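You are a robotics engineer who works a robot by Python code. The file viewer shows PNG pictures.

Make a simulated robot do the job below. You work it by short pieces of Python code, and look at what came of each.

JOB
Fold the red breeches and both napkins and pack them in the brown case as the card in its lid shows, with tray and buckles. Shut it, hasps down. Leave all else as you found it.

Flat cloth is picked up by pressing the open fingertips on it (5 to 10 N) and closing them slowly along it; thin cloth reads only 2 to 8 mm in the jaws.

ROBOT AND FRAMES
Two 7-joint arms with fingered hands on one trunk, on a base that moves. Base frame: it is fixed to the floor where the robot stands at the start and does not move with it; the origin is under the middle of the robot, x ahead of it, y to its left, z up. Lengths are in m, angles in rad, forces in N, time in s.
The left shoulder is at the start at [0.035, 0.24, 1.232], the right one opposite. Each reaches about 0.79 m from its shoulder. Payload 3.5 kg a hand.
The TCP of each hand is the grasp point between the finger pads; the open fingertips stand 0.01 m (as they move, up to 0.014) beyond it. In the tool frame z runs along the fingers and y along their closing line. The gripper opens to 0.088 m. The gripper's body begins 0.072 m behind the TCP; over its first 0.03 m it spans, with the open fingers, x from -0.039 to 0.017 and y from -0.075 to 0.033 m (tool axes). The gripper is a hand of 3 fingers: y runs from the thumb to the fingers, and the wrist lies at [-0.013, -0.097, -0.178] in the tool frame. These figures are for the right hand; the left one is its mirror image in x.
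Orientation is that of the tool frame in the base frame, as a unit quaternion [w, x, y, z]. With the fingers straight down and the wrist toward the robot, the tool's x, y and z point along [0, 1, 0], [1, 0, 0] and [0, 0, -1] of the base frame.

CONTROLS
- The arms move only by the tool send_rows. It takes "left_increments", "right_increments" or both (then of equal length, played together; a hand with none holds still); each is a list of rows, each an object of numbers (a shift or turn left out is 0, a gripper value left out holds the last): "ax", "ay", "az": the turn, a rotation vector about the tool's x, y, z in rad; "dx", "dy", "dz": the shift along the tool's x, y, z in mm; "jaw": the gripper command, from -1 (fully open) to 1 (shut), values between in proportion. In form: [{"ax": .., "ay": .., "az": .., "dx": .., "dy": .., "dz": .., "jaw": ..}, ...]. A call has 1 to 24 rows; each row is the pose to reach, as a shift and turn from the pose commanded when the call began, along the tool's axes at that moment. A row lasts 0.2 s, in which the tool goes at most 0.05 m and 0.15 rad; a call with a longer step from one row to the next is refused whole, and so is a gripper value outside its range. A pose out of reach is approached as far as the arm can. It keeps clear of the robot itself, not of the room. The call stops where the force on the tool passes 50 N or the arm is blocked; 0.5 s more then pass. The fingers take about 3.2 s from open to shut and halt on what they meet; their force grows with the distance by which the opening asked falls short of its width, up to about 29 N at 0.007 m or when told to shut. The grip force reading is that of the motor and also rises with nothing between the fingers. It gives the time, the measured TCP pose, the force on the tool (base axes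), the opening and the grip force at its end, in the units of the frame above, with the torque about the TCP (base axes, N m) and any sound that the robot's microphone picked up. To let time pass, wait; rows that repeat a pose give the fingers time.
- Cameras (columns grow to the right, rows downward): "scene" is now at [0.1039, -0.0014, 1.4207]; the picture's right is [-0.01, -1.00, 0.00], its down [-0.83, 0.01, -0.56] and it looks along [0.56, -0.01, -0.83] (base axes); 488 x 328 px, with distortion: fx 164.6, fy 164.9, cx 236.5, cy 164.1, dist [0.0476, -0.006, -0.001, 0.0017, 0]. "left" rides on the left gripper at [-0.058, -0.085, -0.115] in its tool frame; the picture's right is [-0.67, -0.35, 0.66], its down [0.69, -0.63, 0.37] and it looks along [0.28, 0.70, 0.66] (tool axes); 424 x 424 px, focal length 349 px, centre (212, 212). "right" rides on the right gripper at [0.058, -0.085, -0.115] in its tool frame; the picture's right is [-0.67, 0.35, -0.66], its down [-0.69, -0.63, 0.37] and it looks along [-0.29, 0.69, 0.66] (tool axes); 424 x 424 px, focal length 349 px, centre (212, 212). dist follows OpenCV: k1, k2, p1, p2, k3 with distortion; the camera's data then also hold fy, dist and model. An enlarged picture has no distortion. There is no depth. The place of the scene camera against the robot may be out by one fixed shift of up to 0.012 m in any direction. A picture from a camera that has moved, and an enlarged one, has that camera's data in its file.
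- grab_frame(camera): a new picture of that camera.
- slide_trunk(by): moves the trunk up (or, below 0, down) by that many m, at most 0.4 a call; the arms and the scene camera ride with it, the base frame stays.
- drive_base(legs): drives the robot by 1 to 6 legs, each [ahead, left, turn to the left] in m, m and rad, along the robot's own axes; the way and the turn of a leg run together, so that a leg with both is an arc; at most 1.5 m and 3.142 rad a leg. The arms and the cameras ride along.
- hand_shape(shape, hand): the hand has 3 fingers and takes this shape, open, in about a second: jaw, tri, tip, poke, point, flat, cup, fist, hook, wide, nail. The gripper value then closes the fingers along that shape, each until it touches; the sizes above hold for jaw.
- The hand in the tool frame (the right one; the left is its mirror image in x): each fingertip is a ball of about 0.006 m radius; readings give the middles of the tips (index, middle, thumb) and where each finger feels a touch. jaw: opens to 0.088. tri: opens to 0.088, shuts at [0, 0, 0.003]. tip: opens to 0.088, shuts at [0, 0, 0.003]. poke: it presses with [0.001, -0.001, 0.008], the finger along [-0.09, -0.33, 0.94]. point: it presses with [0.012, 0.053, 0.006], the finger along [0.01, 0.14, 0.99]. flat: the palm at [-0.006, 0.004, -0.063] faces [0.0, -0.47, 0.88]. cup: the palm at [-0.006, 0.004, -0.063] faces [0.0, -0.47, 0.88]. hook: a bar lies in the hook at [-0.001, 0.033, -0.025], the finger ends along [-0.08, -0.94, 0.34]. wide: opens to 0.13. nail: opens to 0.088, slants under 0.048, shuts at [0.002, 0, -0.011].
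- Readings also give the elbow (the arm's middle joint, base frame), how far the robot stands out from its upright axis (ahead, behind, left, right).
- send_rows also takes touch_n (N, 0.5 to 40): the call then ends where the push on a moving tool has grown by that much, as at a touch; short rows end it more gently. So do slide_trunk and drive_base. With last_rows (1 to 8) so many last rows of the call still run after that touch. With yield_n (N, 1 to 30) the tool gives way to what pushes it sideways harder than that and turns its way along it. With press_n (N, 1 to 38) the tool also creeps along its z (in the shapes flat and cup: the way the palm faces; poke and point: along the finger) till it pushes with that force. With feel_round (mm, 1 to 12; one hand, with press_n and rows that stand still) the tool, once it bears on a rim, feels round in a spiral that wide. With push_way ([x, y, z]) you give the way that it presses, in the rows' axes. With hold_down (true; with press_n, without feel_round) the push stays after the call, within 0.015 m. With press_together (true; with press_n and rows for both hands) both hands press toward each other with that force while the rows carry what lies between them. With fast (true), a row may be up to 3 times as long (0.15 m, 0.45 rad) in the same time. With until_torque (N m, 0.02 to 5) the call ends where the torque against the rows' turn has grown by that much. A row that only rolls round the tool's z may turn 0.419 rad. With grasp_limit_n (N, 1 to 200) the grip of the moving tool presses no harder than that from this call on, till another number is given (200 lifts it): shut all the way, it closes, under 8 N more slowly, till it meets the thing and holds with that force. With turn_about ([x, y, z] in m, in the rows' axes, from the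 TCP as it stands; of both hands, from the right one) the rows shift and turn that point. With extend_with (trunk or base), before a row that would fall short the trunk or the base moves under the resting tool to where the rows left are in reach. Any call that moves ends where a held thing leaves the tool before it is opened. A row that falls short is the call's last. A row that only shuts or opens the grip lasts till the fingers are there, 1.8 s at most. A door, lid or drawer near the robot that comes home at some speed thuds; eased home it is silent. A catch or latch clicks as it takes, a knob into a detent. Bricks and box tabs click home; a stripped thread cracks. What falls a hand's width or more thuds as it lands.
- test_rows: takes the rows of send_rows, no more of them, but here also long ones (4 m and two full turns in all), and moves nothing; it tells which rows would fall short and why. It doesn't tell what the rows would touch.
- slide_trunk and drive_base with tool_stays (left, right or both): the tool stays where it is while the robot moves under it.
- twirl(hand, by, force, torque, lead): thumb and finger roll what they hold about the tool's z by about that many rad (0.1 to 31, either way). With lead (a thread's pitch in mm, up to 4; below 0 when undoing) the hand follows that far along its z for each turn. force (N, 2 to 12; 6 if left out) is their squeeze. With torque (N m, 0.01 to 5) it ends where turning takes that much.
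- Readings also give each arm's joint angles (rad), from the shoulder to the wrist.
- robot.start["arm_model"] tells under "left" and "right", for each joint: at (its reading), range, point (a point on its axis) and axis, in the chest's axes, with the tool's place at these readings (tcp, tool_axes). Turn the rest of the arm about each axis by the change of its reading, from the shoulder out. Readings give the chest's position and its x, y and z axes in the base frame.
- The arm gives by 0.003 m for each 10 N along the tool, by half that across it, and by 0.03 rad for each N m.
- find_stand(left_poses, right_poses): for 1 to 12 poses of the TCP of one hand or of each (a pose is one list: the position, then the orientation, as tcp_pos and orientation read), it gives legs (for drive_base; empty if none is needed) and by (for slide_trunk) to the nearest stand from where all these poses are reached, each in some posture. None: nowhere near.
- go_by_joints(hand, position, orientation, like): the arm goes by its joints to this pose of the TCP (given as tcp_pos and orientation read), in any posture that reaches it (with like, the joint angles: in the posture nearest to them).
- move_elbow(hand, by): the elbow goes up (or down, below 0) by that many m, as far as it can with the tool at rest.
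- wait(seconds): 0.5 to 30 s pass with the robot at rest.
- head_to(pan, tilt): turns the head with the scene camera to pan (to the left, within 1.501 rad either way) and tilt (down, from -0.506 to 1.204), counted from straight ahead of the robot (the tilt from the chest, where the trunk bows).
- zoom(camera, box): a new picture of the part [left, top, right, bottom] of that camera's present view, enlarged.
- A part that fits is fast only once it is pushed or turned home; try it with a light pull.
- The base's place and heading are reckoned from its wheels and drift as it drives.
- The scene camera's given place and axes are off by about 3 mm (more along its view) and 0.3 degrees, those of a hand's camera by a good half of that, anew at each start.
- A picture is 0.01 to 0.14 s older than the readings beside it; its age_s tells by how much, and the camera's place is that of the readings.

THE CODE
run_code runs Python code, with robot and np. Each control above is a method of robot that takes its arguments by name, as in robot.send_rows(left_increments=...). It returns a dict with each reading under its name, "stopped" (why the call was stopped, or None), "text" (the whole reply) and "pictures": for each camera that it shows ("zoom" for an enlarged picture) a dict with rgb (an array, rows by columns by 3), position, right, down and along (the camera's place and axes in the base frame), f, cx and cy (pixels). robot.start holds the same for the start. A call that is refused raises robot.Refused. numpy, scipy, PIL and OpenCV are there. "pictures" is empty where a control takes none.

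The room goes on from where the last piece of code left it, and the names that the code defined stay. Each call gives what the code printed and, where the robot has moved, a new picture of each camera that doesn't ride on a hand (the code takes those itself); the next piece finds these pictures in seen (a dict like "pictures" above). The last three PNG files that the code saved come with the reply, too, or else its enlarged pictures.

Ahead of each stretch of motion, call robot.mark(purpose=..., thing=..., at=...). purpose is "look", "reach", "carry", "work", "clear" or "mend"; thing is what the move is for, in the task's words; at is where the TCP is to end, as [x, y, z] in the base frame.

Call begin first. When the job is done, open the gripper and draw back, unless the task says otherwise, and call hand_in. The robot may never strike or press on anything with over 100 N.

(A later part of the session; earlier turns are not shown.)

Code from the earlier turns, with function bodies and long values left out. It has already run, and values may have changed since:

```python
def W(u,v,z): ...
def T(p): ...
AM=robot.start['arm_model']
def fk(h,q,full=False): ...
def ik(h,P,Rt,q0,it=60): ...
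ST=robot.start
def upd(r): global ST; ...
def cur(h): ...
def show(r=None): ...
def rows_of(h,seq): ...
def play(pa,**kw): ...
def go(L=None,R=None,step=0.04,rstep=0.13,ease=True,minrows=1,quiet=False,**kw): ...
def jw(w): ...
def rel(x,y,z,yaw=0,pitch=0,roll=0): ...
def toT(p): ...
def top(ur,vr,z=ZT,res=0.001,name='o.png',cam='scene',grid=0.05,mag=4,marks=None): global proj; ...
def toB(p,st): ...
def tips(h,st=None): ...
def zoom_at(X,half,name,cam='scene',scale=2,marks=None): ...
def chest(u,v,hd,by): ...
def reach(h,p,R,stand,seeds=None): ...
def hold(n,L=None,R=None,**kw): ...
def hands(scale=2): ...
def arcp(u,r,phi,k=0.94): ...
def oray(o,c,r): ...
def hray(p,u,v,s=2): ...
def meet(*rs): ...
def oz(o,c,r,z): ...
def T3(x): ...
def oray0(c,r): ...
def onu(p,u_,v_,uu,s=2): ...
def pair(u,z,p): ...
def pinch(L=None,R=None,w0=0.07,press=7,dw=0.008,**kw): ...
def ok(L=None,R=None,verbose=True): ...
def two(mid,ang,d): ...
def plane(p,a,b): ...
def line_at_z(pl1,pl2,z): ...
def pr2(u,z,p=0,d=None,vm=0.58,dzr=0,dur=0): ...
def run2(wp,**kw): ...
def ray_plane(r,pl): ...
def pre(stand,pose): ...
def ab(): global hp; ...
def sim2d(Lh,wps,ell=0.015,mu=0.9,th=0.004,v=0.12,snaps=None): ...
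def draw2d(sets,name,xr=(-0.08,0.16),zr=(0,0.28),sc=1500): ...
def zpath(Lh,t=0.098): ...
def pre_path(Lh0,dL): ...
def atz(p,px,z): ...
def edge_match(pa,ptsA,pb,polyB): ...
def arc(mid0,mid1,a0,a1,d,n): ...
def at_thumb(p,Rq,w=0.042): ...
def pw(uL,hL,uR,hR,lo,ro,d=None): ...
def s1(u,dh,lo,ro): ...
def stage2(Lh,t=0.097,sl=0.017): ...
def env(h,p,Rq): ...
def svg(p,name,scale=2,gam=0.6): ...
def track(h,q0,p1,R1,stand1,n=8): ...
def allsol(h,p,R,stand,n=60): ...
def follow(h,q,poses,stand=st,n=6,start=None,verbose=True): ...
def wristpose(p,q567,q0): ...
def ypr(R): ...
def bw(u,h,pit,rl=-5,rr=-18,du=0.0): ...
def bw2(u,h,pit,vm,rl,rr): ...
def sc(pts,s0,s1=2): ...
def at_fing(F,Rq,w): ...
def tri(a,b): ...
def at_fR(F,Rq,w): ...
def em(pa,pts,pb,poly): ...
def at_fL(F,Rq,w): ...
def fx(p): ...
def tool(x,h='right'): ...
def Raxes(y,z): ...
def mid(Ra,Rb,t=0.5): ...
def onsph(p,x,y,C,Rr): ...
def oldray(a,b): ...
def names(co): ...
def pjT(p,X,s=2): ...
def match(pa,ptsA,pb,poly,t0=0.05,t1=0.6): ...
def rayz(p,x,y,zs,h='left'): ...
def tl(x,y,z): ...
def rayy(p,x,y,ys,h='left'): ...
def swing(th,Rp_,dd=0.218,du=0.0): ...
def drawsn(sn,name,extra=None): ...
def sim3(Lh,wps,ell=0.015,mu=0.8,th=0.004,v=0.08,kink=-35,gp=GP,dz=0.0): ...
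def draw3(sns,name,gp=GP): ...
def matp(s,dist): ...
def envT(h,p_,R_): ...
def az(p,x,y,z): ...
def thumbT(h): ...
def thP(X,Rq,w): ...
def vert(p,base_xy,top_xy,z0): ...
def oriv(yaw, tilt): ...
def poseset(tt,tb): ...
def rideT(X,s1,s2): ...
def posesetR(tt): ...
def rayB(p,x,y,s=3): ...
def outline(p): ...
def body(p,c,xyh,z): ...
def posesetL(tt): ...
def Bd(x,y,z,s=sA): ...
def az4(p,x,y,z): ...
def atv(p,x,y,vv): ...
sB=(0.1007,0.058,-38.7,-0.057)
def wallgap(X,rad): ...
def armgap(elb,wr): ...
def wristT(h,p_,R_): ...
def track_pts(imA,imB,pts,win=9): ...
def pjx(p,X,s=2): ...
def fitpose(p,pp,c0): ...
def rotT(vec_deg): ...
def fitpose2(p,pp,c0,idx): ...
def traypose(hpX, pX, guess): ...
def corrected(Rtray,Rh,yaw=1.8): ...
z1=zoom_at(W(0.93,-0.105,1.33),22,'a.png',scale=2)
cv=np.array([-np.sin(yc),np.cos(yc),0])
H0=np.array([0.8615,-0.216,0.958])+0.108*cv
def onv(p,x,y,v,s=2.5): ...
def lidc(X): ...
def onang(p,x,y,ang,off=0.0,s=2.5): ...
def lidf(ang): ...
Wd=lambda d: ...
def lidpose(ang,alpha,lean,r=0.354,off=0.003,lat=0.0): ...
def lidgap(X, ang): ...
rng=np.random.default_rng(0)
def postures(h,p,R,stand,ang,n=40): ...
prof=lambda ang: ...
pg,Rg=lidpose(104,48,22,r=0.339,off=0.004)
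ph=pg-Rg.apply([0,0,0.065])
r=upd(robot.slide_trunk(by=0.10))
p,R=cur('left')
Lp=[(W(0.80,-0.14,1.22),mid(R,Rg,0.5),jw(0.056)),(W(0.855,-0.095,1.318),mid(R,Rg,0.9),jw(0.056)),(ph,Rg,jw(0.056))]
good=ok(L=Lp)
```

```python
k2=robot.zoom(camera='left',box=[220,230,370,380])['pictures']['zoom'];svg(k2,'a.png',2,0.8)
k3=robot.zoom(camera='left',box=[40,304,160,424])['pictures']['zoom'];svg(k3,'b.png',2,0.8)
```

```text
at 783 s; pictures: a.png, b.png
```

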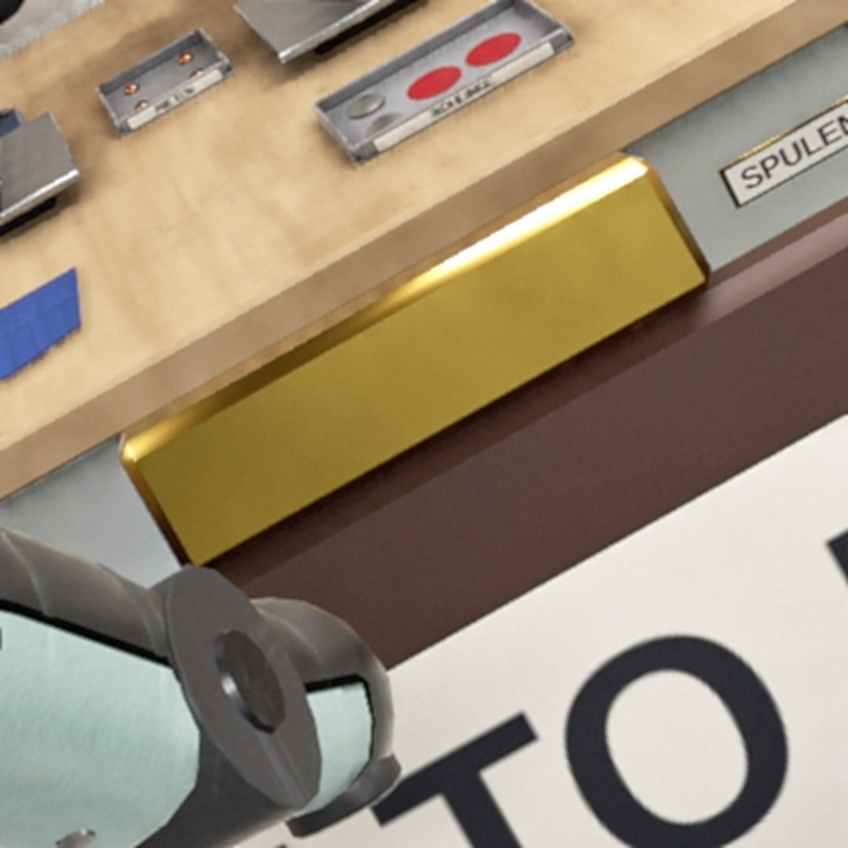

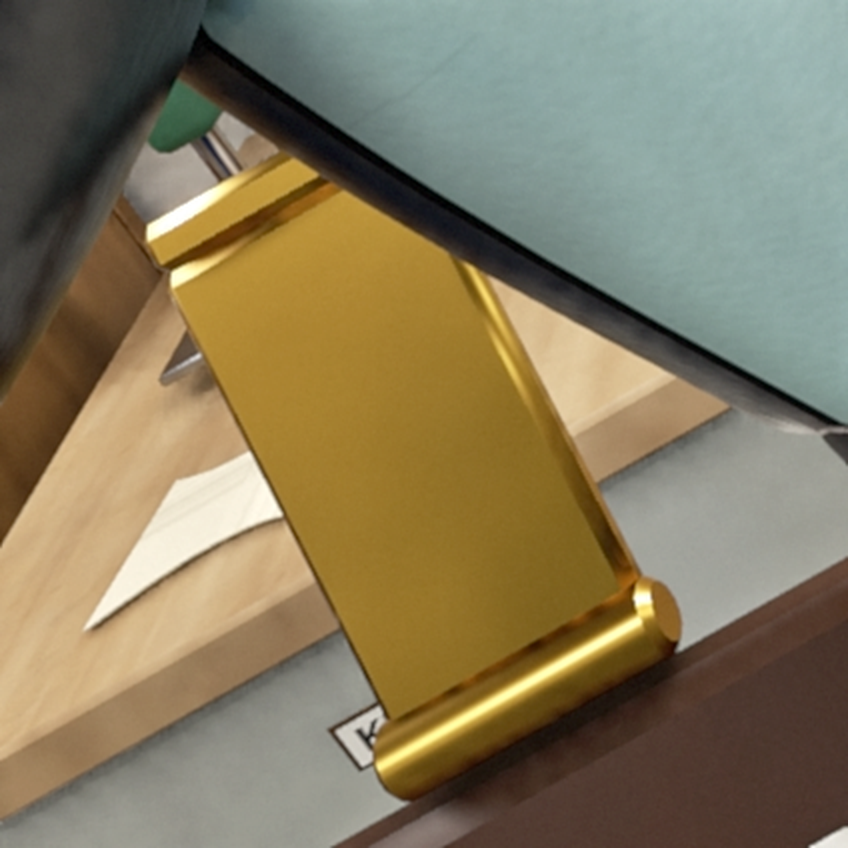

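```python
for ang in (102,103,104,105,106):
    print(ang,'tab',[tuple(float(a) for a in onang(k2,x,y,ang,0.0,2)[1:]) for x,y in [(124,460),(650,172),(708,278),(192,570)]],'edge',[tuple(float(a) for a in onang(k2,x,y,ang,0.0,2)[1:]) for x,y in [(250,595),(840,250)]])
    print('    hasp',[tuple(float(a) for a in onang(k3,x,y,ang,0.002,2)[1:]) for x,y in [(388,768),(660,615),(172,280),(148,240)]])
    print('    scene tab',[tuple(float(a) for a in onang(fx(z1),x,y,ang,0.0,2)[1:]) for x,y in [(304,500),(652,466),(660,558),(316,594)]])
print(meet(hray(k2,124,460),hray(fx(z1),304,500)),meet(hray(k2,650,172),hray(fx(z1),652,466)))
print(T(k2['position']))
```

```text
102 tab [(0.3578, 0.0298), (0.357, -0.0243), (0.3461, -0.0241), (0.3461, 0.0294)] edge [(0.3415, 0.026), (0.3424, -0.0356)]
    hasp [(0.349, 0.1233), (0.3489, 0.1), (0.3883, 0.1191), (0.3918, 0.1191)]
    scene tab [(0.3576, 0.029), (0.3577, -0.0258), (0.3459, -0.0256), (0.3456, 0.0291)]
103 tab [(0.356, 0.0304), (0.3552, -0.0256), (0.344, -0.0254), (0.344, 0.0299)] edge [(0.3393, 0.0264), (0.3402, -0.0372)]
    hasp [(0.347, 0.1269), (0.347, 0.1028), (0.3876, 0.123), (0.3912, 0.1231)]
    scene tab [(0.3583, 0.0281), (0.3585, -0.0272), (0.3465, -0.027), (0.3462, 0.0283)]
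104 tab [(0.3544, 0.0309), (0.3536, -0.027), (0.342, -0.0266), (0.342, 0.0305)] edge [(0.3372, 0.0268), (0.3382, -0.0389)]
    hasp [(0.3452, 0.1306), (0.3452, 0.1057), (0.387, 0.1269), (0.3907, 0.1271)]
    scene tab [(0.3591, 0.0272), (0.3593, -0.0286), (0.3472, -0.0283), (0.3469, 0.0274)]
105 tab [(0.3529, 0.0314), (0.352, -0.0283), (0.3402, -0.0279), (0.3402, 0.0309)] edge [(0.3353, 0.0272), (0.3363, -0.0405)]
    hasp [(0.3435, 0.1341), (0.3435, 0.1085), (0.3866, 0.1308), (0.3904, 0.131)]
    scene tab [(0.3601, 0.0263), (0.3603, -0.03), (0.348, -0.0296), (0.3477, 0.0265)]
106 tab [(0.3515, 0.032), (0.3506, -0.0296), (0.3385, -0.0291), (0.3385, 0.0314)] edge [(0.3334, 0.0275), (0.3345, -0.0421)]
    hasp [(0.3419, 0.1377), (0.3419, 0.1113), (0.3862, 0.1347), (0.3902, 0.1349)]
    scene tab [(0.3612, 0.0254), (0.3614, -0.0314), (0.349, -0.031), (0.3487, 0.0257)]
(array([ 0.9313, -0.0765,  1.308 ]), [0.0004, 0.0004]) (array([ 0.9314, -0.1305,  1.3081]), [0.0007, 0.0007])
[ 0.7683 -0.0965  1.3959]
at 783 s; pictures: none, as the robot has not moved
```

```python
pg,Rg=lidpose(102,46,22,r=0.340,off=0.0005,lat=0.002)
robot.mark(purpose='reach',thing='lid of the brown case (its middle tab)',at=pg.tolist())
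go(L=[(pg-Rg.apply([0,0,0.025]),Rg,jw(0.056)),(pg,Rg,jw(0.05))],step=0.018,touch_n=7)
print(ST['left_fingertips'])
def lidco(Xb,ang):
    e_,n=lidf(ang);D=T(Xb)-H0;return np.round([D@e_,D@n,D@cv],4).tolist()
p,R=cur('left');print([lidco(p+R.apply(t_),102) for t_ in ST['left_fingertips']])
k4=robot.zoom(camera='left',box=[140,160,360,380])['pictures']['zoom'];svg(k4,'a.png',2,0.8)
```

```text
t 786.0 stopped: None
  left T [ 0.9297 -0.1042  1.29  ] ypr [-10.7  35.8 -18. ] F [-1.7, -2.2, -1.5] w 0.0499 g 0.2 elb [0.58 0.16 1.24] q [ 1.27  0.76 -0.36  1.    0.55 -1.17  1.28]
  right T [ 0.2284 -0.3095  1.1221] ypr [-32.2 -38.   -0.1] F [-1.2, 1.2, 1.7] w 0.0342 g 0.1 elb [-0.02 -0.44  1.37] q [ 1.7   1.35 -1.49  2.19  2.34 -1.69  1.55]
  base [0.1007 0.058 ] -38.7 chest [0.0901 0.0668 1.2572] bow 0.044 trunk [-0.332, 0.123] out [0.78, 0.25, 0.45, 0.53]
  > left joints allow a turn about the tool's z of: [1.222, -0.698]
  > stops so far: 3, the hardest at 87 N
[[-0.0048, 0.0312, 0.003], [0.0096, 0.0309, 0.0025], [0.0004, -0.0315, 0.0028]]
[[0.3613, 0.0234, -0.0038], [0.3577, 0.0267, 0.0098], [0.3151, -0.0191, 0.001]]
at 786 s; pictures: scene, a.png
```

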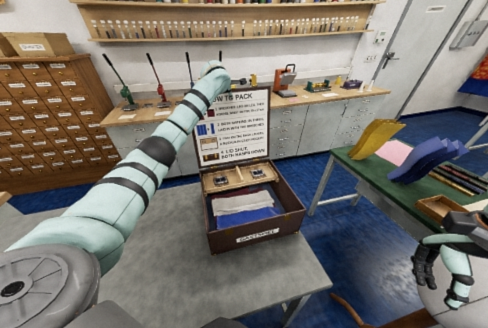

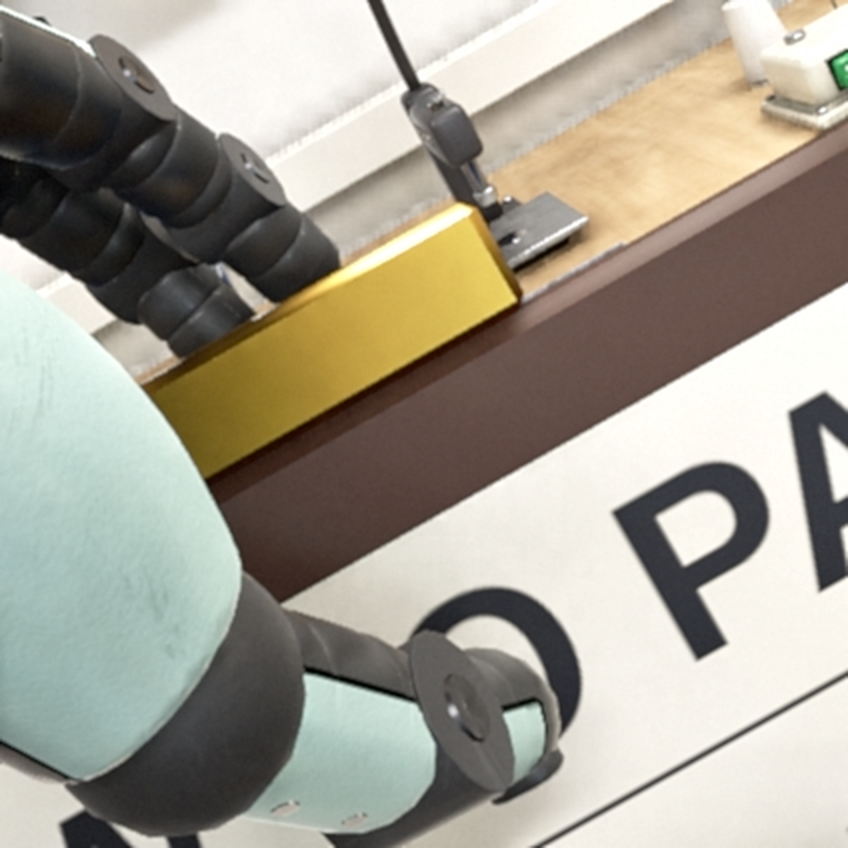

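```python
r=hold(2,L=1.0,grasp_limit_n=6)
p,R=cur('left');print([lidco(p+R.apply(t_),102) for t_ in ST['left_fingertips']])
print([lidco(p+R.apply(t_),102) for t_ in (ST.get('left_touch') or []) if t_ is not None])
k5=robot.zoom(camera='left',box=[140,160,360,380])['pictures']['zoom'];svg(k5,'a.png',2,0.8)
```

```text
t 789.0 stopped: None
  left T [ 0.9299 -0.104   1.2906] ypr [-11.   36.1 -18.2] F [-2.2, -2.6, -1.3] w 0.0125 g 6.1 elb [0.58 0.16 1.24] q [ 1.27  0.77 -0.36  1.    0.55 -1.17  1.28]
  right T [ 0.2285 -0.3096  1.122 ] ypr [-32.2 -38.   -0.1] F [-1.1, 1.2, 1.6] w 0.0342 g 0.0 elb [-0.02 -0.44  1.37] q [ 1.7   1.36 -1.49  2.19  2.34 -1.69  1.55]
  base [0.1007 0.058 ] -38.7 chest [0.0904 0.0666 1.2571] bow 0.045 trunk [-0.332, 0.123] out [0.77, 0.25, 0.45, 0.53]
  > left_mean force: [-1.46, -2.29, -1.34]
  > left_touch: [[-0.0063, 0.0182, -0.006], [0.0087, 0.0059, 0.0013], [0.0015, -0.0092, 0.0069]]
  > right_mean force: [-1.13, 1.2, 1.66]
  > left joints allow a turn about the tool's z of: [1.222, -0.698]
  > stops so far: 3, the hardest at 87 N
[[0.3513, 0.0132, -0.0033], [0.342, 0.0124, 0.0093], [0.3321, -0.0049, 0.0008]]
[[0.3589, 0.0079, -0.0016], [0.3414, 0.0082, 0.0095], [0.3288, -0.0004, 0.0007]]
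at 789 s; pictures: scene, a.png
```

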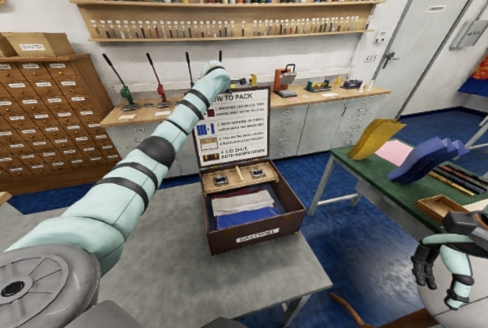

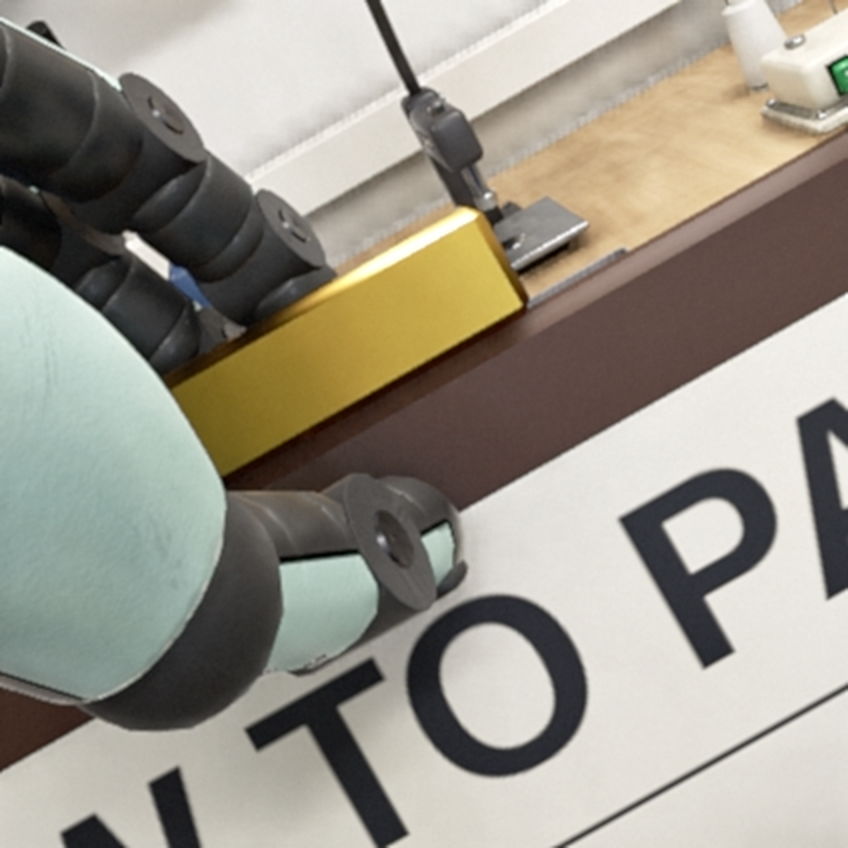

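```python
def lp(ang,dr=0.0):
    al=np.interp(ang,[0,25,50,70,90,102],[-22,-12,0,16,35,46])
    r_=np.interp(ang,[0,4,16,50,70,90,102],[0.354,0.354,0.349,0.349,0.346,0.342,0.340])+dr
    off=np.interp(ang,[0,90,102],[0.004,0.004,0.0005])
    return lidpose(ang,al,22,r=r_,off=off,lat=0.002)
allr=[lp(a)+(None,) for a in np.linspace(98,0,24)]
print(robot.test_rows(left_increments=rows_of('left',allr))['text'][:400])
robot.mark(purpose='work',thing='shut the lid of the brown case',at=lp(0)[0].tolist())
r=upd(robot.send_rows(left_increments=rows_of('left',[lp(a)+(None,) for a in (101,100,99)]),touch_n=14));show(r)
if r['stopped'] is None:
    angs=[97.5,95,92,88.5,85,81.5,78,74.5,71,67.5,64,60.5,57,53.5,50,47,45]
    r=upd(robot.send_rows(left_increments=rows_of('left',[lp(a)+(None,) for a in angs])));show(r)
    p,R=cur('left');print([lidco(p+R.apply(t_),45) for t_ in ST['left_fingertips']])
    print([lidco(p+R.apply(t_),45) for t_ in (ST.get('left_touch') or []) if t_ is not None])
k6=robot.zoom(camera='left',box=[140,160,360,380])['pictures']['zoom'];svg(k6,'a.png',2,0.8)
```

```text
every row is in reach
left fingertips at the last pose, as now bent (base frame): [[0.486, -0.202, 0.978], [0.49, -0.19, 0.968], [0.477, -0.197, 0.952]]
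t 790.1 stopped: None
  left T [ 0.913  -0.1041  1.2942] ypr [-11.   36.2 -18.1] F [-1.2, -2.8, -3.5] w 0.0125 g 6.5 elb [0.58 0.17 1.24] q [ 1.24  0.79 -0.37  1.12  0.58 -1.26  1.35]
  right T [ 0.2284 -0.3097  1.122 ] ypr [-32.2 -38.   -0.1] F [-1.1, 1.3, 1.6] w 0.0342 g 0.1 elb [-0.02 -0.44  1.37] q [ 1.7   1.36 -1.49  2.19  2.34 -1.69  1.55]
  base [0.1007 0.058 ] -38.7 chest [0.0903 0.0663 1.2573] bow 0.045 trunk [-0.332, 0.123] out [0.76, 0.25, 0.46, 0.53]
  > left_touch: [[-0.0072, 0.0181, -0.0057], [0.0085, 0.0059, 0.0007], [0.0021, -0.0066, 0.0067]]
  > left joints allow a turn about the tool's z of: [1.396, -0.873]
  > stops so far: 3, the hardest at 87 N
t 794.6 stopped: None
  left T [ 0.6139 -0.1124  1.2077] ypr [-13.9  44.9 -15.7] F [-4.3, -0.9, -2.8] w 0.0112 g 6.2 elb [0.51 0.17 1.07] q [ 0.76  0.49 -0.5   2.27  0.4  -2.29  1.94]
  right T [ 0.2273 -0.3096  1.1222] ypr [-32.2 -38.   -0.1] F [-0.8, 1.6, 1.5] w 0.0342 g 0.0 elb [-0.02 -0.44  1.37] q [ 1.7   1.35 -1.49  2.19  2.35 -1.69  1.55]
  base [0.1007 0.0581] -38.7 chest [0.0883 0.0672 1.2562] bow 0.043 trunk [-0.332, 0.123] out [0.53, 0.25, 0.41, 0.53]
  > left_touch: [-, [0.0092, 0.0018, 0.0031], [-0.0002, -0.005, 0.0021]]
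  > left joints allow a turn about the tool's z of: [5.934, -1.047]
  > stops so far: 3, the hardest at 87 N
[[0.349, 0.0159, -0.0027], [0.3428, 0.011, 0.0104], [0.3483, -0.0051, 0.0023]]
[[0.343, 0.0053, 0.0102], [0.3477, -0.0014, 0.0019]]
at 795 s; pictures: scene, a.png
```

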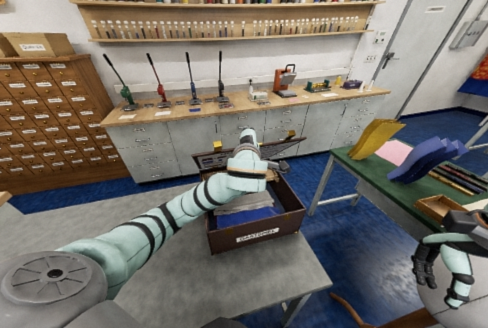

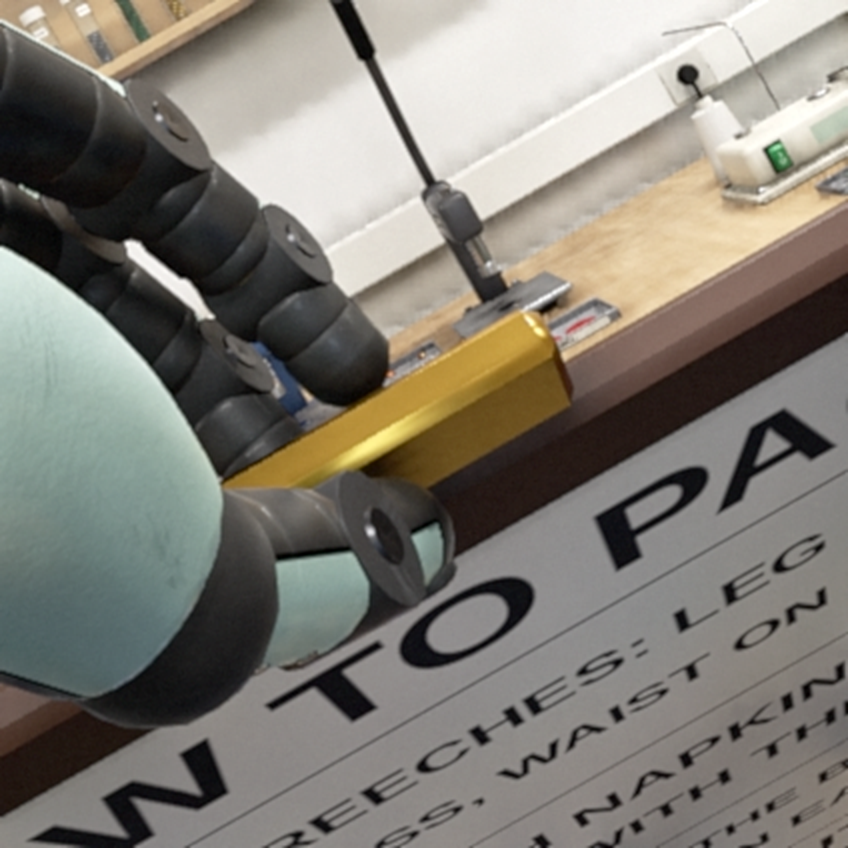

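```python
def onlat(p,x,y,lat,ang,s=2):
    X=onv(p,x,y,lat,s); return lidco(W(*X),ang)
print([onlat(k6,x,y,-0.0243,45) for x,y in [(535,314),(555,362),(571,402)]])
print([onlat(k5,x,y,-0.0243,102) for x,y in [(472,208),(484,222),(527,300)]])
zw=zoom_at(W(0.62,-0.11,1.05),80,'a.png',scale=2.5)
```

```text
[[0.349, 0.0083, -0.0243], [0.3386, 0.0076, -0.0243], [0.3285, 0.0074, -0.0243]]
[[0.3581, -0.0018, -0.0243], [0.3564, -0.0053, -0.0243], [0.3466, -0.0038, -0.0243]]
at 795 s; pictures: a.png
```

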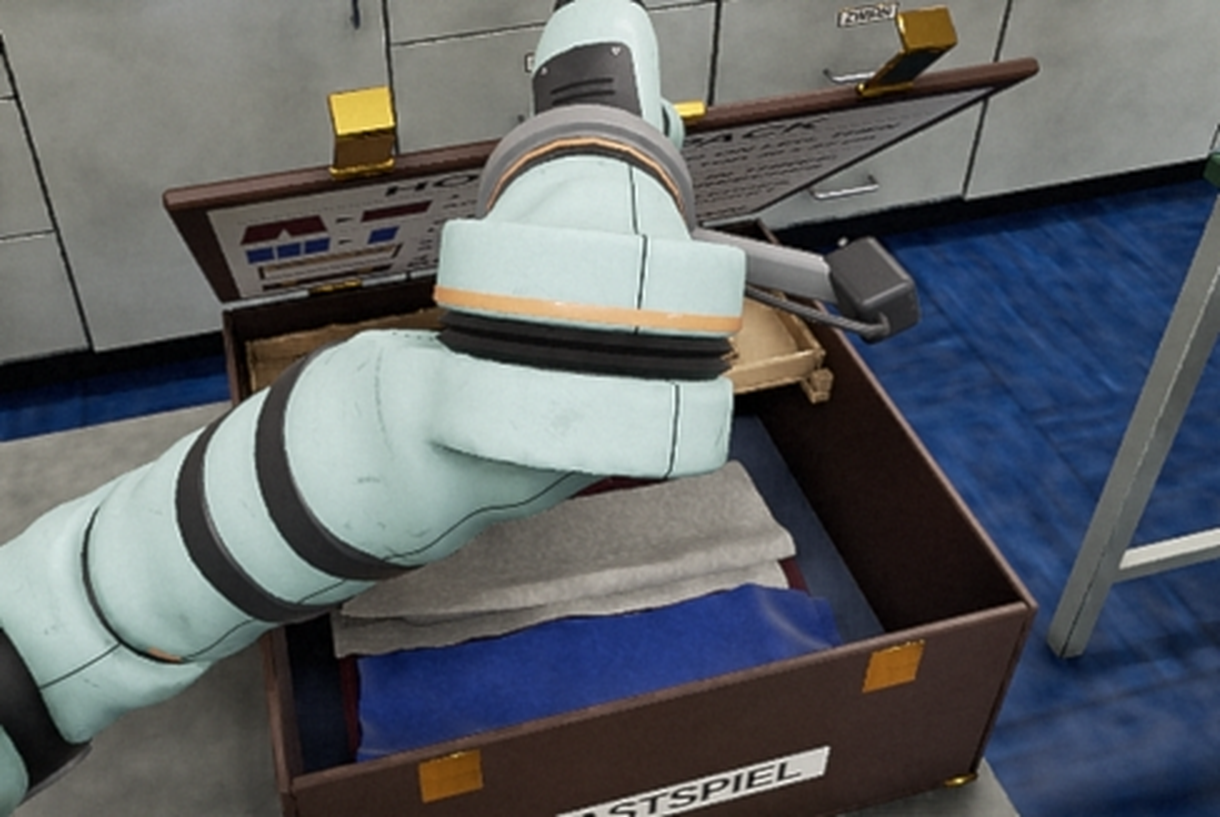

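```python
for off in (-0.0014,0.0005):
    print(off,[onang(k6,x,y,45,off,2)[1:] for x,y in [(555,365),(370,468),(571,402),(435,487)]])
print([onang(k6,x,y,45,0.006,2)[1:] for x,y in [(530,312),(225,485)]])
```

```text
-0.0014 [(np.float64(0.3534), np.float64(-0.0223)), (np.float64(0.3541), np.float64(0.0004)), (np.float64(0.3447), np.float64(-0.0225)), (np.float64(0.3433), np.float64(-0.0045))]
0.0005 [(np.float64(0.3502), np.float64(-0.0227)), (np.float64(0.3508), np.float64(0.0006)), (np.float64(0.3412), np.float64(-0.0229)), (np.float64(0.3398), np.float64(-0.0044))]
[(np.float64(0.3533), np.float64(-0.0234)), (np.float64(0.3539), np.float64(0.0156))]
at 795 s; pictures: none, as the robot has not moved
```

```python
print(meet(hray(k2,708,278),hray(k4,521,297)),meet(hray(k2,650,172),hray(k4,478,215)))
def lp(ang,r_=None):
    al=np.interp(ang,[0,25,50],[-22,-12,0])
    if r_ is None: r_=np.interp(ang,[0,25,45],[0.347,0.348,0.349])
    return lidpose(ang,al,22,r=r_,off=0.004,lat=0.002)
angs=[43.5,41,38,35,32,29,26,23,20,17,14,11.5,10,9]
r=upd(robot.send_rows(left_increments=rows_of('left',[lp(a)+(None,) for a in angs])));show(r)
p,R=cur('left');print([lidco(p+R.apply(t_),9) for t_ in ST['left_fingertips']])
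print(ST.get('left_touch'))
k7=robot.zoom(camera='left',box=[140,160,400,420])['pictures']['zoom'];svg(k7,'a.png',2,0.7)
```

```text
(array([ 0.9319, -0.1303,  1.2961]), [0.0002, 0.0002]) (array([ 0.9364, -0.1309,  1.3055]), [0.0001, 0.0001])
t 797.8 stopped: None
  left T [ 0.5158 -0.1171  1.0162] ypr [-17.8  64.3 -10.3] F [-2.4, 0.8, -3.9] w 0.0106 g 6.0 elb [0.45 0.21 1.01] q [ 0.51  0.48 -1.23  1.97 -0.39 -2.25  2.46]
  right T [ 0.2279 -0.3098  1.122 ] ypr [-32.2 -38.   -0.1] F [-0.5, -0.6, 1.7] w 0.0342 g 0.1 elb [-0.02 -0.44  1.37] q [ 1.7   1.35 -1.49  2.18  2.34 -1.69  1.55]
  base [0.1007 0.058 ] -38.7 chest [0.0885 0.0674 1.2563] bow 0.043 trunk [-0.332, 0.123] out [0.45, 0.25, 0.4, 0.53]
  > left_touch: [-, [0.011, 0.0044, 0.0057], [0.0012, -0.0063, 0.0005]]
  > left joints allow a turn about the tool's z of: [3.316, -1.047]
  > stops so far: 3, the hardest at 87 N
[[0.3436, 0.0155, -0.0043], [0.3378, 0.0084, 0.0087], [0.3495, -0.0074, 0.0008]]
[None, [0.011, 0.0044, 0.0057], [0.0012, -0.0063, 0.0005]]
at 798 s; pictures: scene, a.png
```

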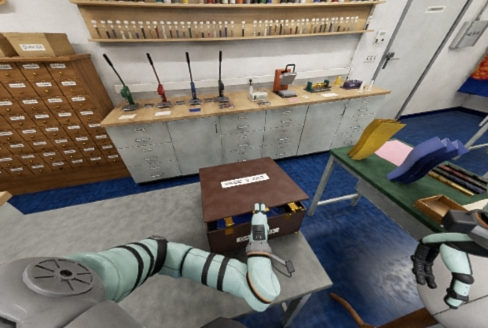

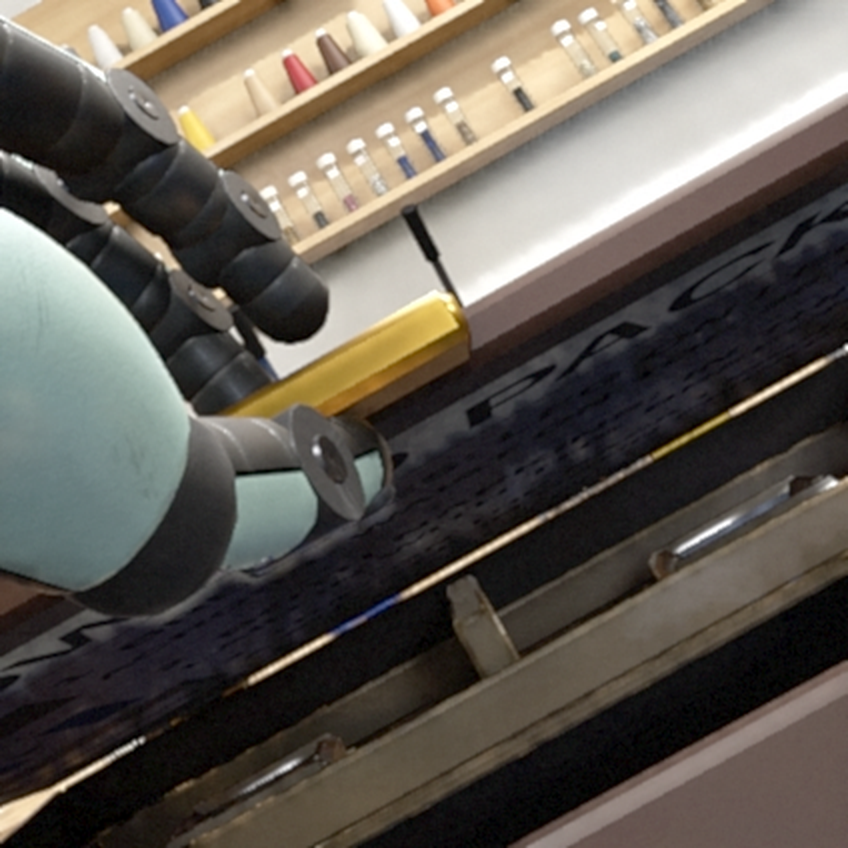

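```python
for z_ in (0.953,0.955,0.957):
    print(z_,[lidco(W(*az4(k7,x,y,z_)),0) for x,y in [(515,846),(846,655),(560,846),(846,682)]])
print([lidco(p+R.apply(t_),9) for t_ in ST['left_touch'] if t_ is not None])
print(T(k7['position']))
# tab: use its known right end (lat -0.0245) and planes of constant radius
def onr(p_,x,y,r_,ang,s=2):
    e_,n=lidf(ang);o,d=hray(p_,x,y,s);t=(r_-(o-H0)@e_)/(d@e_);return lidco(W(*(o+d*t)),ang)
for r_ in (0.350,0.353,0.356,0.359):
    print(r_,[onr(k7,x,y,r_,9) for x,y in [(445,293),(466,325),(330,408)]],'base',onr(k7,470,355,r_-0.012,9))
```

```text
0.953 [[0.3283, -0.005, 0.0046], [0.3252, -0.005, -0.045], [0.3365, -0.005, -0.001], [0.3343, -0.005, -0.0414]]
0.955 [[0.3353, -0.003, 0.004], [0.3323, -0.003, -0.0436], [0.3431, -0.003, -0.0014], [0.341, -0.003, -0.0401]]
0.957 [[0.3423, -0.001, 0.0034], [0.3395, -0.001, -0.0421], [0.3498, -0.001, -0.0017], [0.3478, -0.001, -0.0388]]
[[0.3372, 0.005, 0.0092], [0.3486, -0.0024, 0.002]]
[ 0.3634 -0.1331  1.0007]
0.35 [[0.35, 0.0043, -0.0229], [0.35, -0.0008, -0.023], [0.35, -0.0015, -0.0026]] base [0.338, -0.0018, -0.0224]
0.353 [[0.353, 0.0034, -0.0226], [0.353, -0.0014, -0.0227], [0.353, -0.0022, -0.0027]] base [0.341, -0.0024, -0.0222]
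0.356 [[0.356, 0.0026, -0.0223], [0.356, -0.0021, -0.0225], [0.356, -0.0028, -0.0029]] base [0.344, -0.003, -0.0219]
0.359 [[0.359, 0.0019, -0.0222], [0.359, -0.0029, -0.0222], [0.359, -0.0035, -0.003]] base [0.347, -0.0036, -0.0217]
at 798 s; pictures: none, as the robot has not moved
```

```python
sq=[lp(a,r_)+(None,) for a,r_ in [(8,0.3475),(6.5,0.348),(5,0.3485),(3.5,0.349),(2.3,0.349),(1.3,0.349),(0.6,0.349),(0.0,0.349),(-0.4,0.349),(-0.8,0.349)]]
r=upd(robot.send_rows(left_increments=rows_of('left',sq),touch_n=7));show(r)
p,R=cur('left');print([lidco(p+R.apply(t_),0) for t_ in ST['left_fingertips']]); print([l for l in r['text'].split('\n') if 'sound' in l.lower() or 'heard' in l.lower()])
k8=robot.zoom(camera='left',box=[140,160,400,420])['pictures']['zoom'];svg(k8,'a.png',2,0.7)
zw=zoom_at(W(0.52,-0.11,0.95),65,'b.png',scale=2.5)
```

```text
t 800.7 stopped: stopped in row 8 (left hand): the force on the tool changed by as much as was asked; the commanded pose now lies on the row's line, as far along as the tool got
  left T [ 0.5099 -0.1165  0.9689] ypr [-18.9  69.3  -8. ] F [-2.2, -1.2, -4.8] w 0.0102 g 5.6 elb [0.44 0.21 1.  ] q [ 0.48  0.44 -1.31  1.77 -0.52 -2.24  2.59]
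  right T [ 0.2278 -0.3099  1.122 ] ypr [-32.2 -38.   -0.1] F [-0.1, -0.7, 0.5] w 0.0342 g 0.1 elb [-0.02 -0.44  1.37] q [ 1.7   1.35 -1.49  2.18  2.34 -1.69  1.55]
  base [0.1007 0.0581] -38.7 chest [0.0885 0.0672 1.2567] bow 0.043 trunk [-0.332, 0.122] out [0.45, 0.25, 0.39, 0.53]
  > left_touch: [-, [0.0103, 0.0054, 0.006], [-0.0012, -0.0078, 0.0012]]
  > left joints allow a turn about the tool's z of: [3.316, -0.873]
  > stops so far: 3, the hardest at 87 N
  > stopped in row 8 (left hand): the force on the tool changed by as much as was asked; the commanded pose now lies on the row's line, as far along as the tool got
[[0.344, 0.0222, -0.0036], [0.3386, 0.0157, 0.0098], [0.3511, -0.0006, -0.0005]]
[]
at 801 s; pictures: scene, a.png, b.png
```

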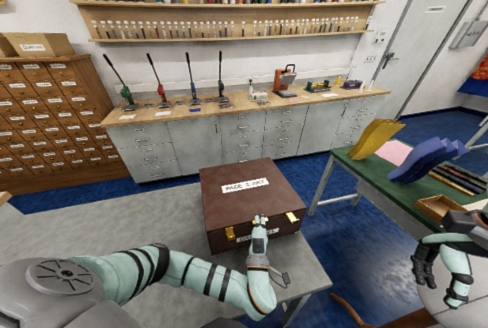

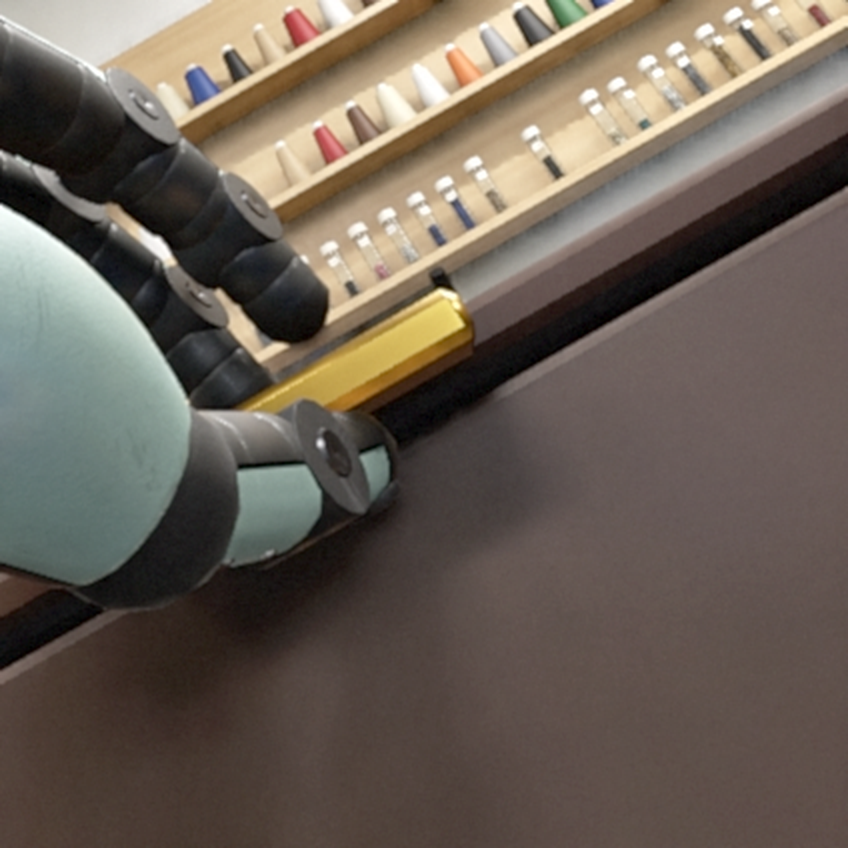

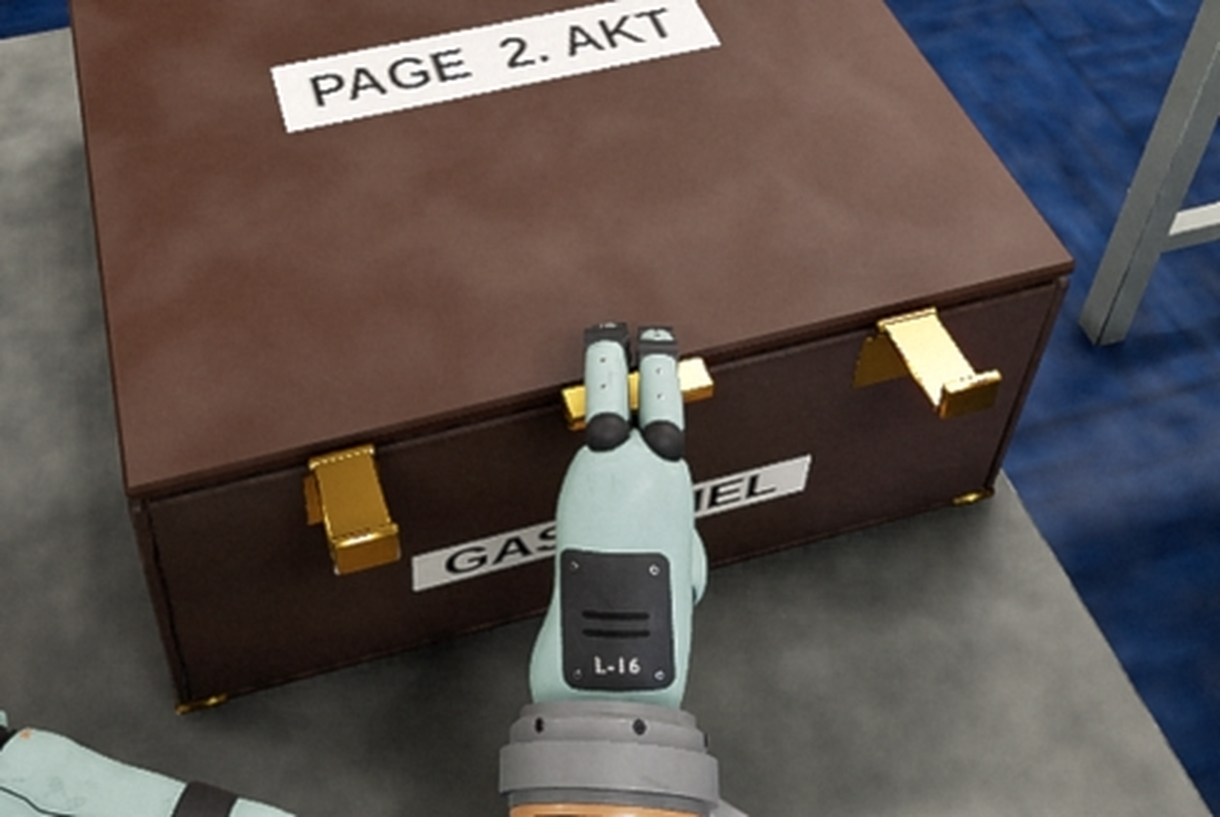

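```python
def plane(p_,a,b):
    o,d1=hray(p_,*a);_,d2=hray(p_,*b);n=np.cross(d1,d2);n/=np.linalg.norm(n);return n,n@o
def line_at(pl1,pl2,lat):
    A=np.array([pl1[0],pl2[0],cv]);b=np.array([pl1[1],pl2[1],cv@H0+lat]);return np.linalg.solve(A,b)
for nm,(l7,l8) in {'top of chamfer':(((515,846),(846,655)),((2,668),(846,186))),'low edge of chamfer':(((560,846),(846,682)),((2,686),(846,199)))}.items():
    for lat in (0,-0.03):
        print(nm,lidco(W(*line_at(plane(k7,*l7),plane(k8,*l8),lat)),0))
for r_ in (0.353,0.356,0.359):
    print(r_,[onr(k8,x,y,r_,0) for x,y in [(445,289),(468,322),(340,398)]],'lid low edge',onr(k8,478,345,r_-0.012,0),'lid top edge',onr(k8,470,302,r_-0.012,0))
k9=robot.zoom(camera='left',box=[205,255,305,355])['pictures']['zoom'];svg(k9,'a.png',2,0.55)
print(r['text'][:900])
```

```text
top of chamfer [0.3417, -0.0011, -0.0]
top of chamfer [0.3404, -0.001, -0.03]
low edge of chamfer [0.343, -0.003, 0.0]
low edge of chamfer [0.3422, -0.0028, -0.03]
0.353 [[0.353, 0.0113, -0.0221], [0.353, 0.0062, -0.0224], [0.353, 0.0059, -0.0035]] lid low edge [0.341, 0.0049, -0.023] lid top edge [0.341, 0.0105, -0.0252]
0.356 [[0.356, 0.0107, -0.0219], [0.356, 0.0057, -0.0221], [0.356, 0.0054, -0.0036]] lid low edge [0.344, 0.0044, -0.0228] lid top edge [0.344, 0.0099, -0.025]
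0.359 [[0.359, 0.0101, -0.0216], [0.359, 0.0052, -0.0218], [0.359, 0.0049, -0.0037]] lid low edge [0.347, 0.004, -0.0225] lid top edge [0.347, 0.0094, -0.0246]
t: 800.7
left_tcp_pos: [0.4846, -0.1967, 0.9689]
left_orientation: [0.516, 0.684, 0.456, 0.242]
left_force: [-2.2, -1.2, -4.8]
left_torque: [-0.2, -0.26, 0.21]
left_width: 0.0102
left_grip_force: 5.6
left_shape: jaw
left_fingertips: [[-0.0051, 0.0122, 0.002], [0.0101, 0.0082, 0.0039], [-0.0016, -0.0116, 0.0028]]
left_touch: [-, [0.0103, 0.0054, 0.006], [-0.0012, -0.0078, 0.0012]]
left_joint angles: [0.475, 0.438, -1.306, 1.766, -0.515, -2.236, 2.59]
left_elbow: [0.466, 0.141, 1.003]
right_tcp_pos: [0.1752, -0.3424, 1.122]
right_orientation: [-0.296, 0.862, 0.389, -0.135]
right_force: [-0.1, -0.7, 0.5]
right_torque: [0.05, -0.06, 0.07]
right_width: 0.0342
right_grip_force: 0.1
right_shape: jaw
right_fingertips: [[0.0042, 0.0229, 0.0028], [-0.0093, 0.0232, 0.003], [-0.0001, -0.0238, 0.0014]]
right_joint angles: [1.698, 1.353, -1.492, 2.185, 2.342, -1.689, 1.548]
right_elbow: [-0.087, -0.43
at 801 s; pictures: a.png
```

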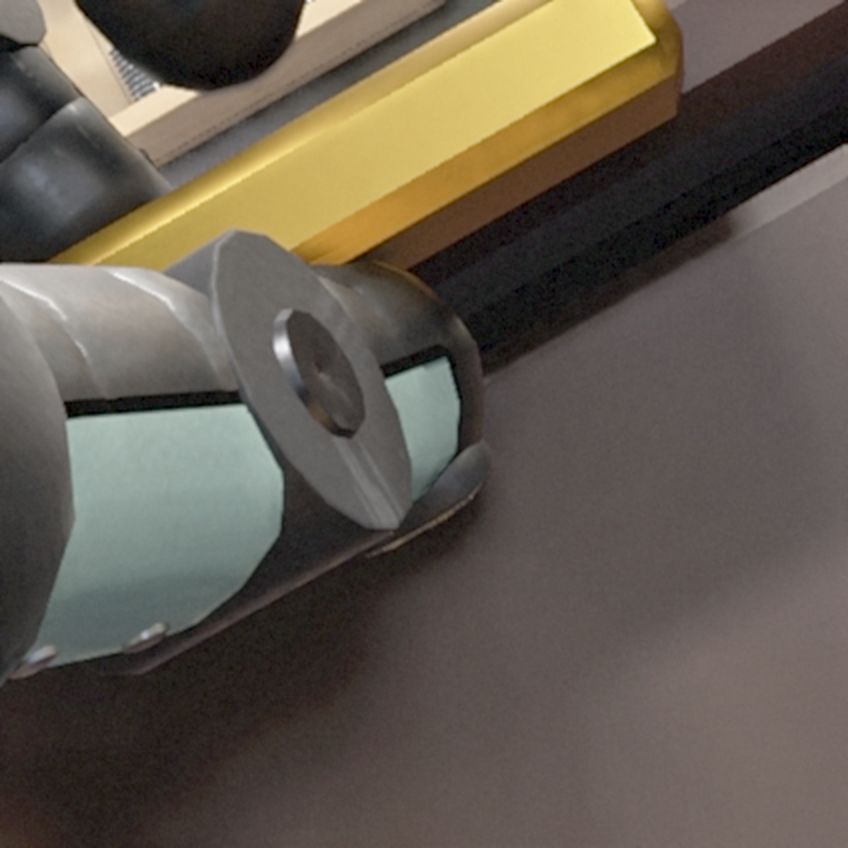

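```python
sq=[lp(a,r_)+(None,) for a,r_ in [(1.05,0.351),(0.75,0.3512),(0.45,0.3512),(0.15,0.3512),(-0.1,0.3512),(-0.35,0.3512)]]
r=upd(robot.send_rows(left_increments=rows_of('left',sq),touch_n=9));show(r)
p,R=cur('left');print([lidco(p+R.apply(t_),0) for t_ in ST['left_fingertips']])
k8=robot.zoom(camera='left',box=[140,160,400,420])['pictures']['zoom'];svg(k8,'a.png',2,0.7)
zw=zoom_at(W(0.52,-0.11,0.95),65,'b.png',scale=2.5)
```

```text
t 802.3 stopped: None
  left T [ 0.5069 -0.1168  0.9624] ypr [-18.8  69.8  -7.7] F [-0.6, -1.8, 1.7] w 0.0099 g 5.9 elb [0.43 0.21 1.  ] q [ 0.46  0.42 -1.31  1.73 -0.53 -2.23  2.6 ]
  right T [ 0.2278 -0.3096  1.122 ] ypr [-32.2 -38.   -0.1] F [-0.1, -0.9, 1.3] w 0.0342 g 0.1 elb [-0.02 -0.44  1.37] q [ 1.7   1.35 -1.49  2.18  2.34 -1.69  1.55]
  base [0.1007 0.0581] -38.7 chest [0.0882 0.0677 1.2569] bow 0.043 trunk [-0.332, 0.122] out [0.44, 0.25, 0.39, 0.53]
  > left_touch: [-, [0.0113, 0.0078, 0.0077], [-0.0016, -0.0043, 0.0003]]
  > left joints allow a turn about the tool's z of: [3.316, -0.873]
  > stops so far: 3, the hardest at 87 N
[[0.3471, 0.0157, -0.0038], [0.3399, 0.0116, 0.0083], [0.3533, -0.0032, -0.0002]]
at 802 s; pictures: scene, a.png, b.png
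```

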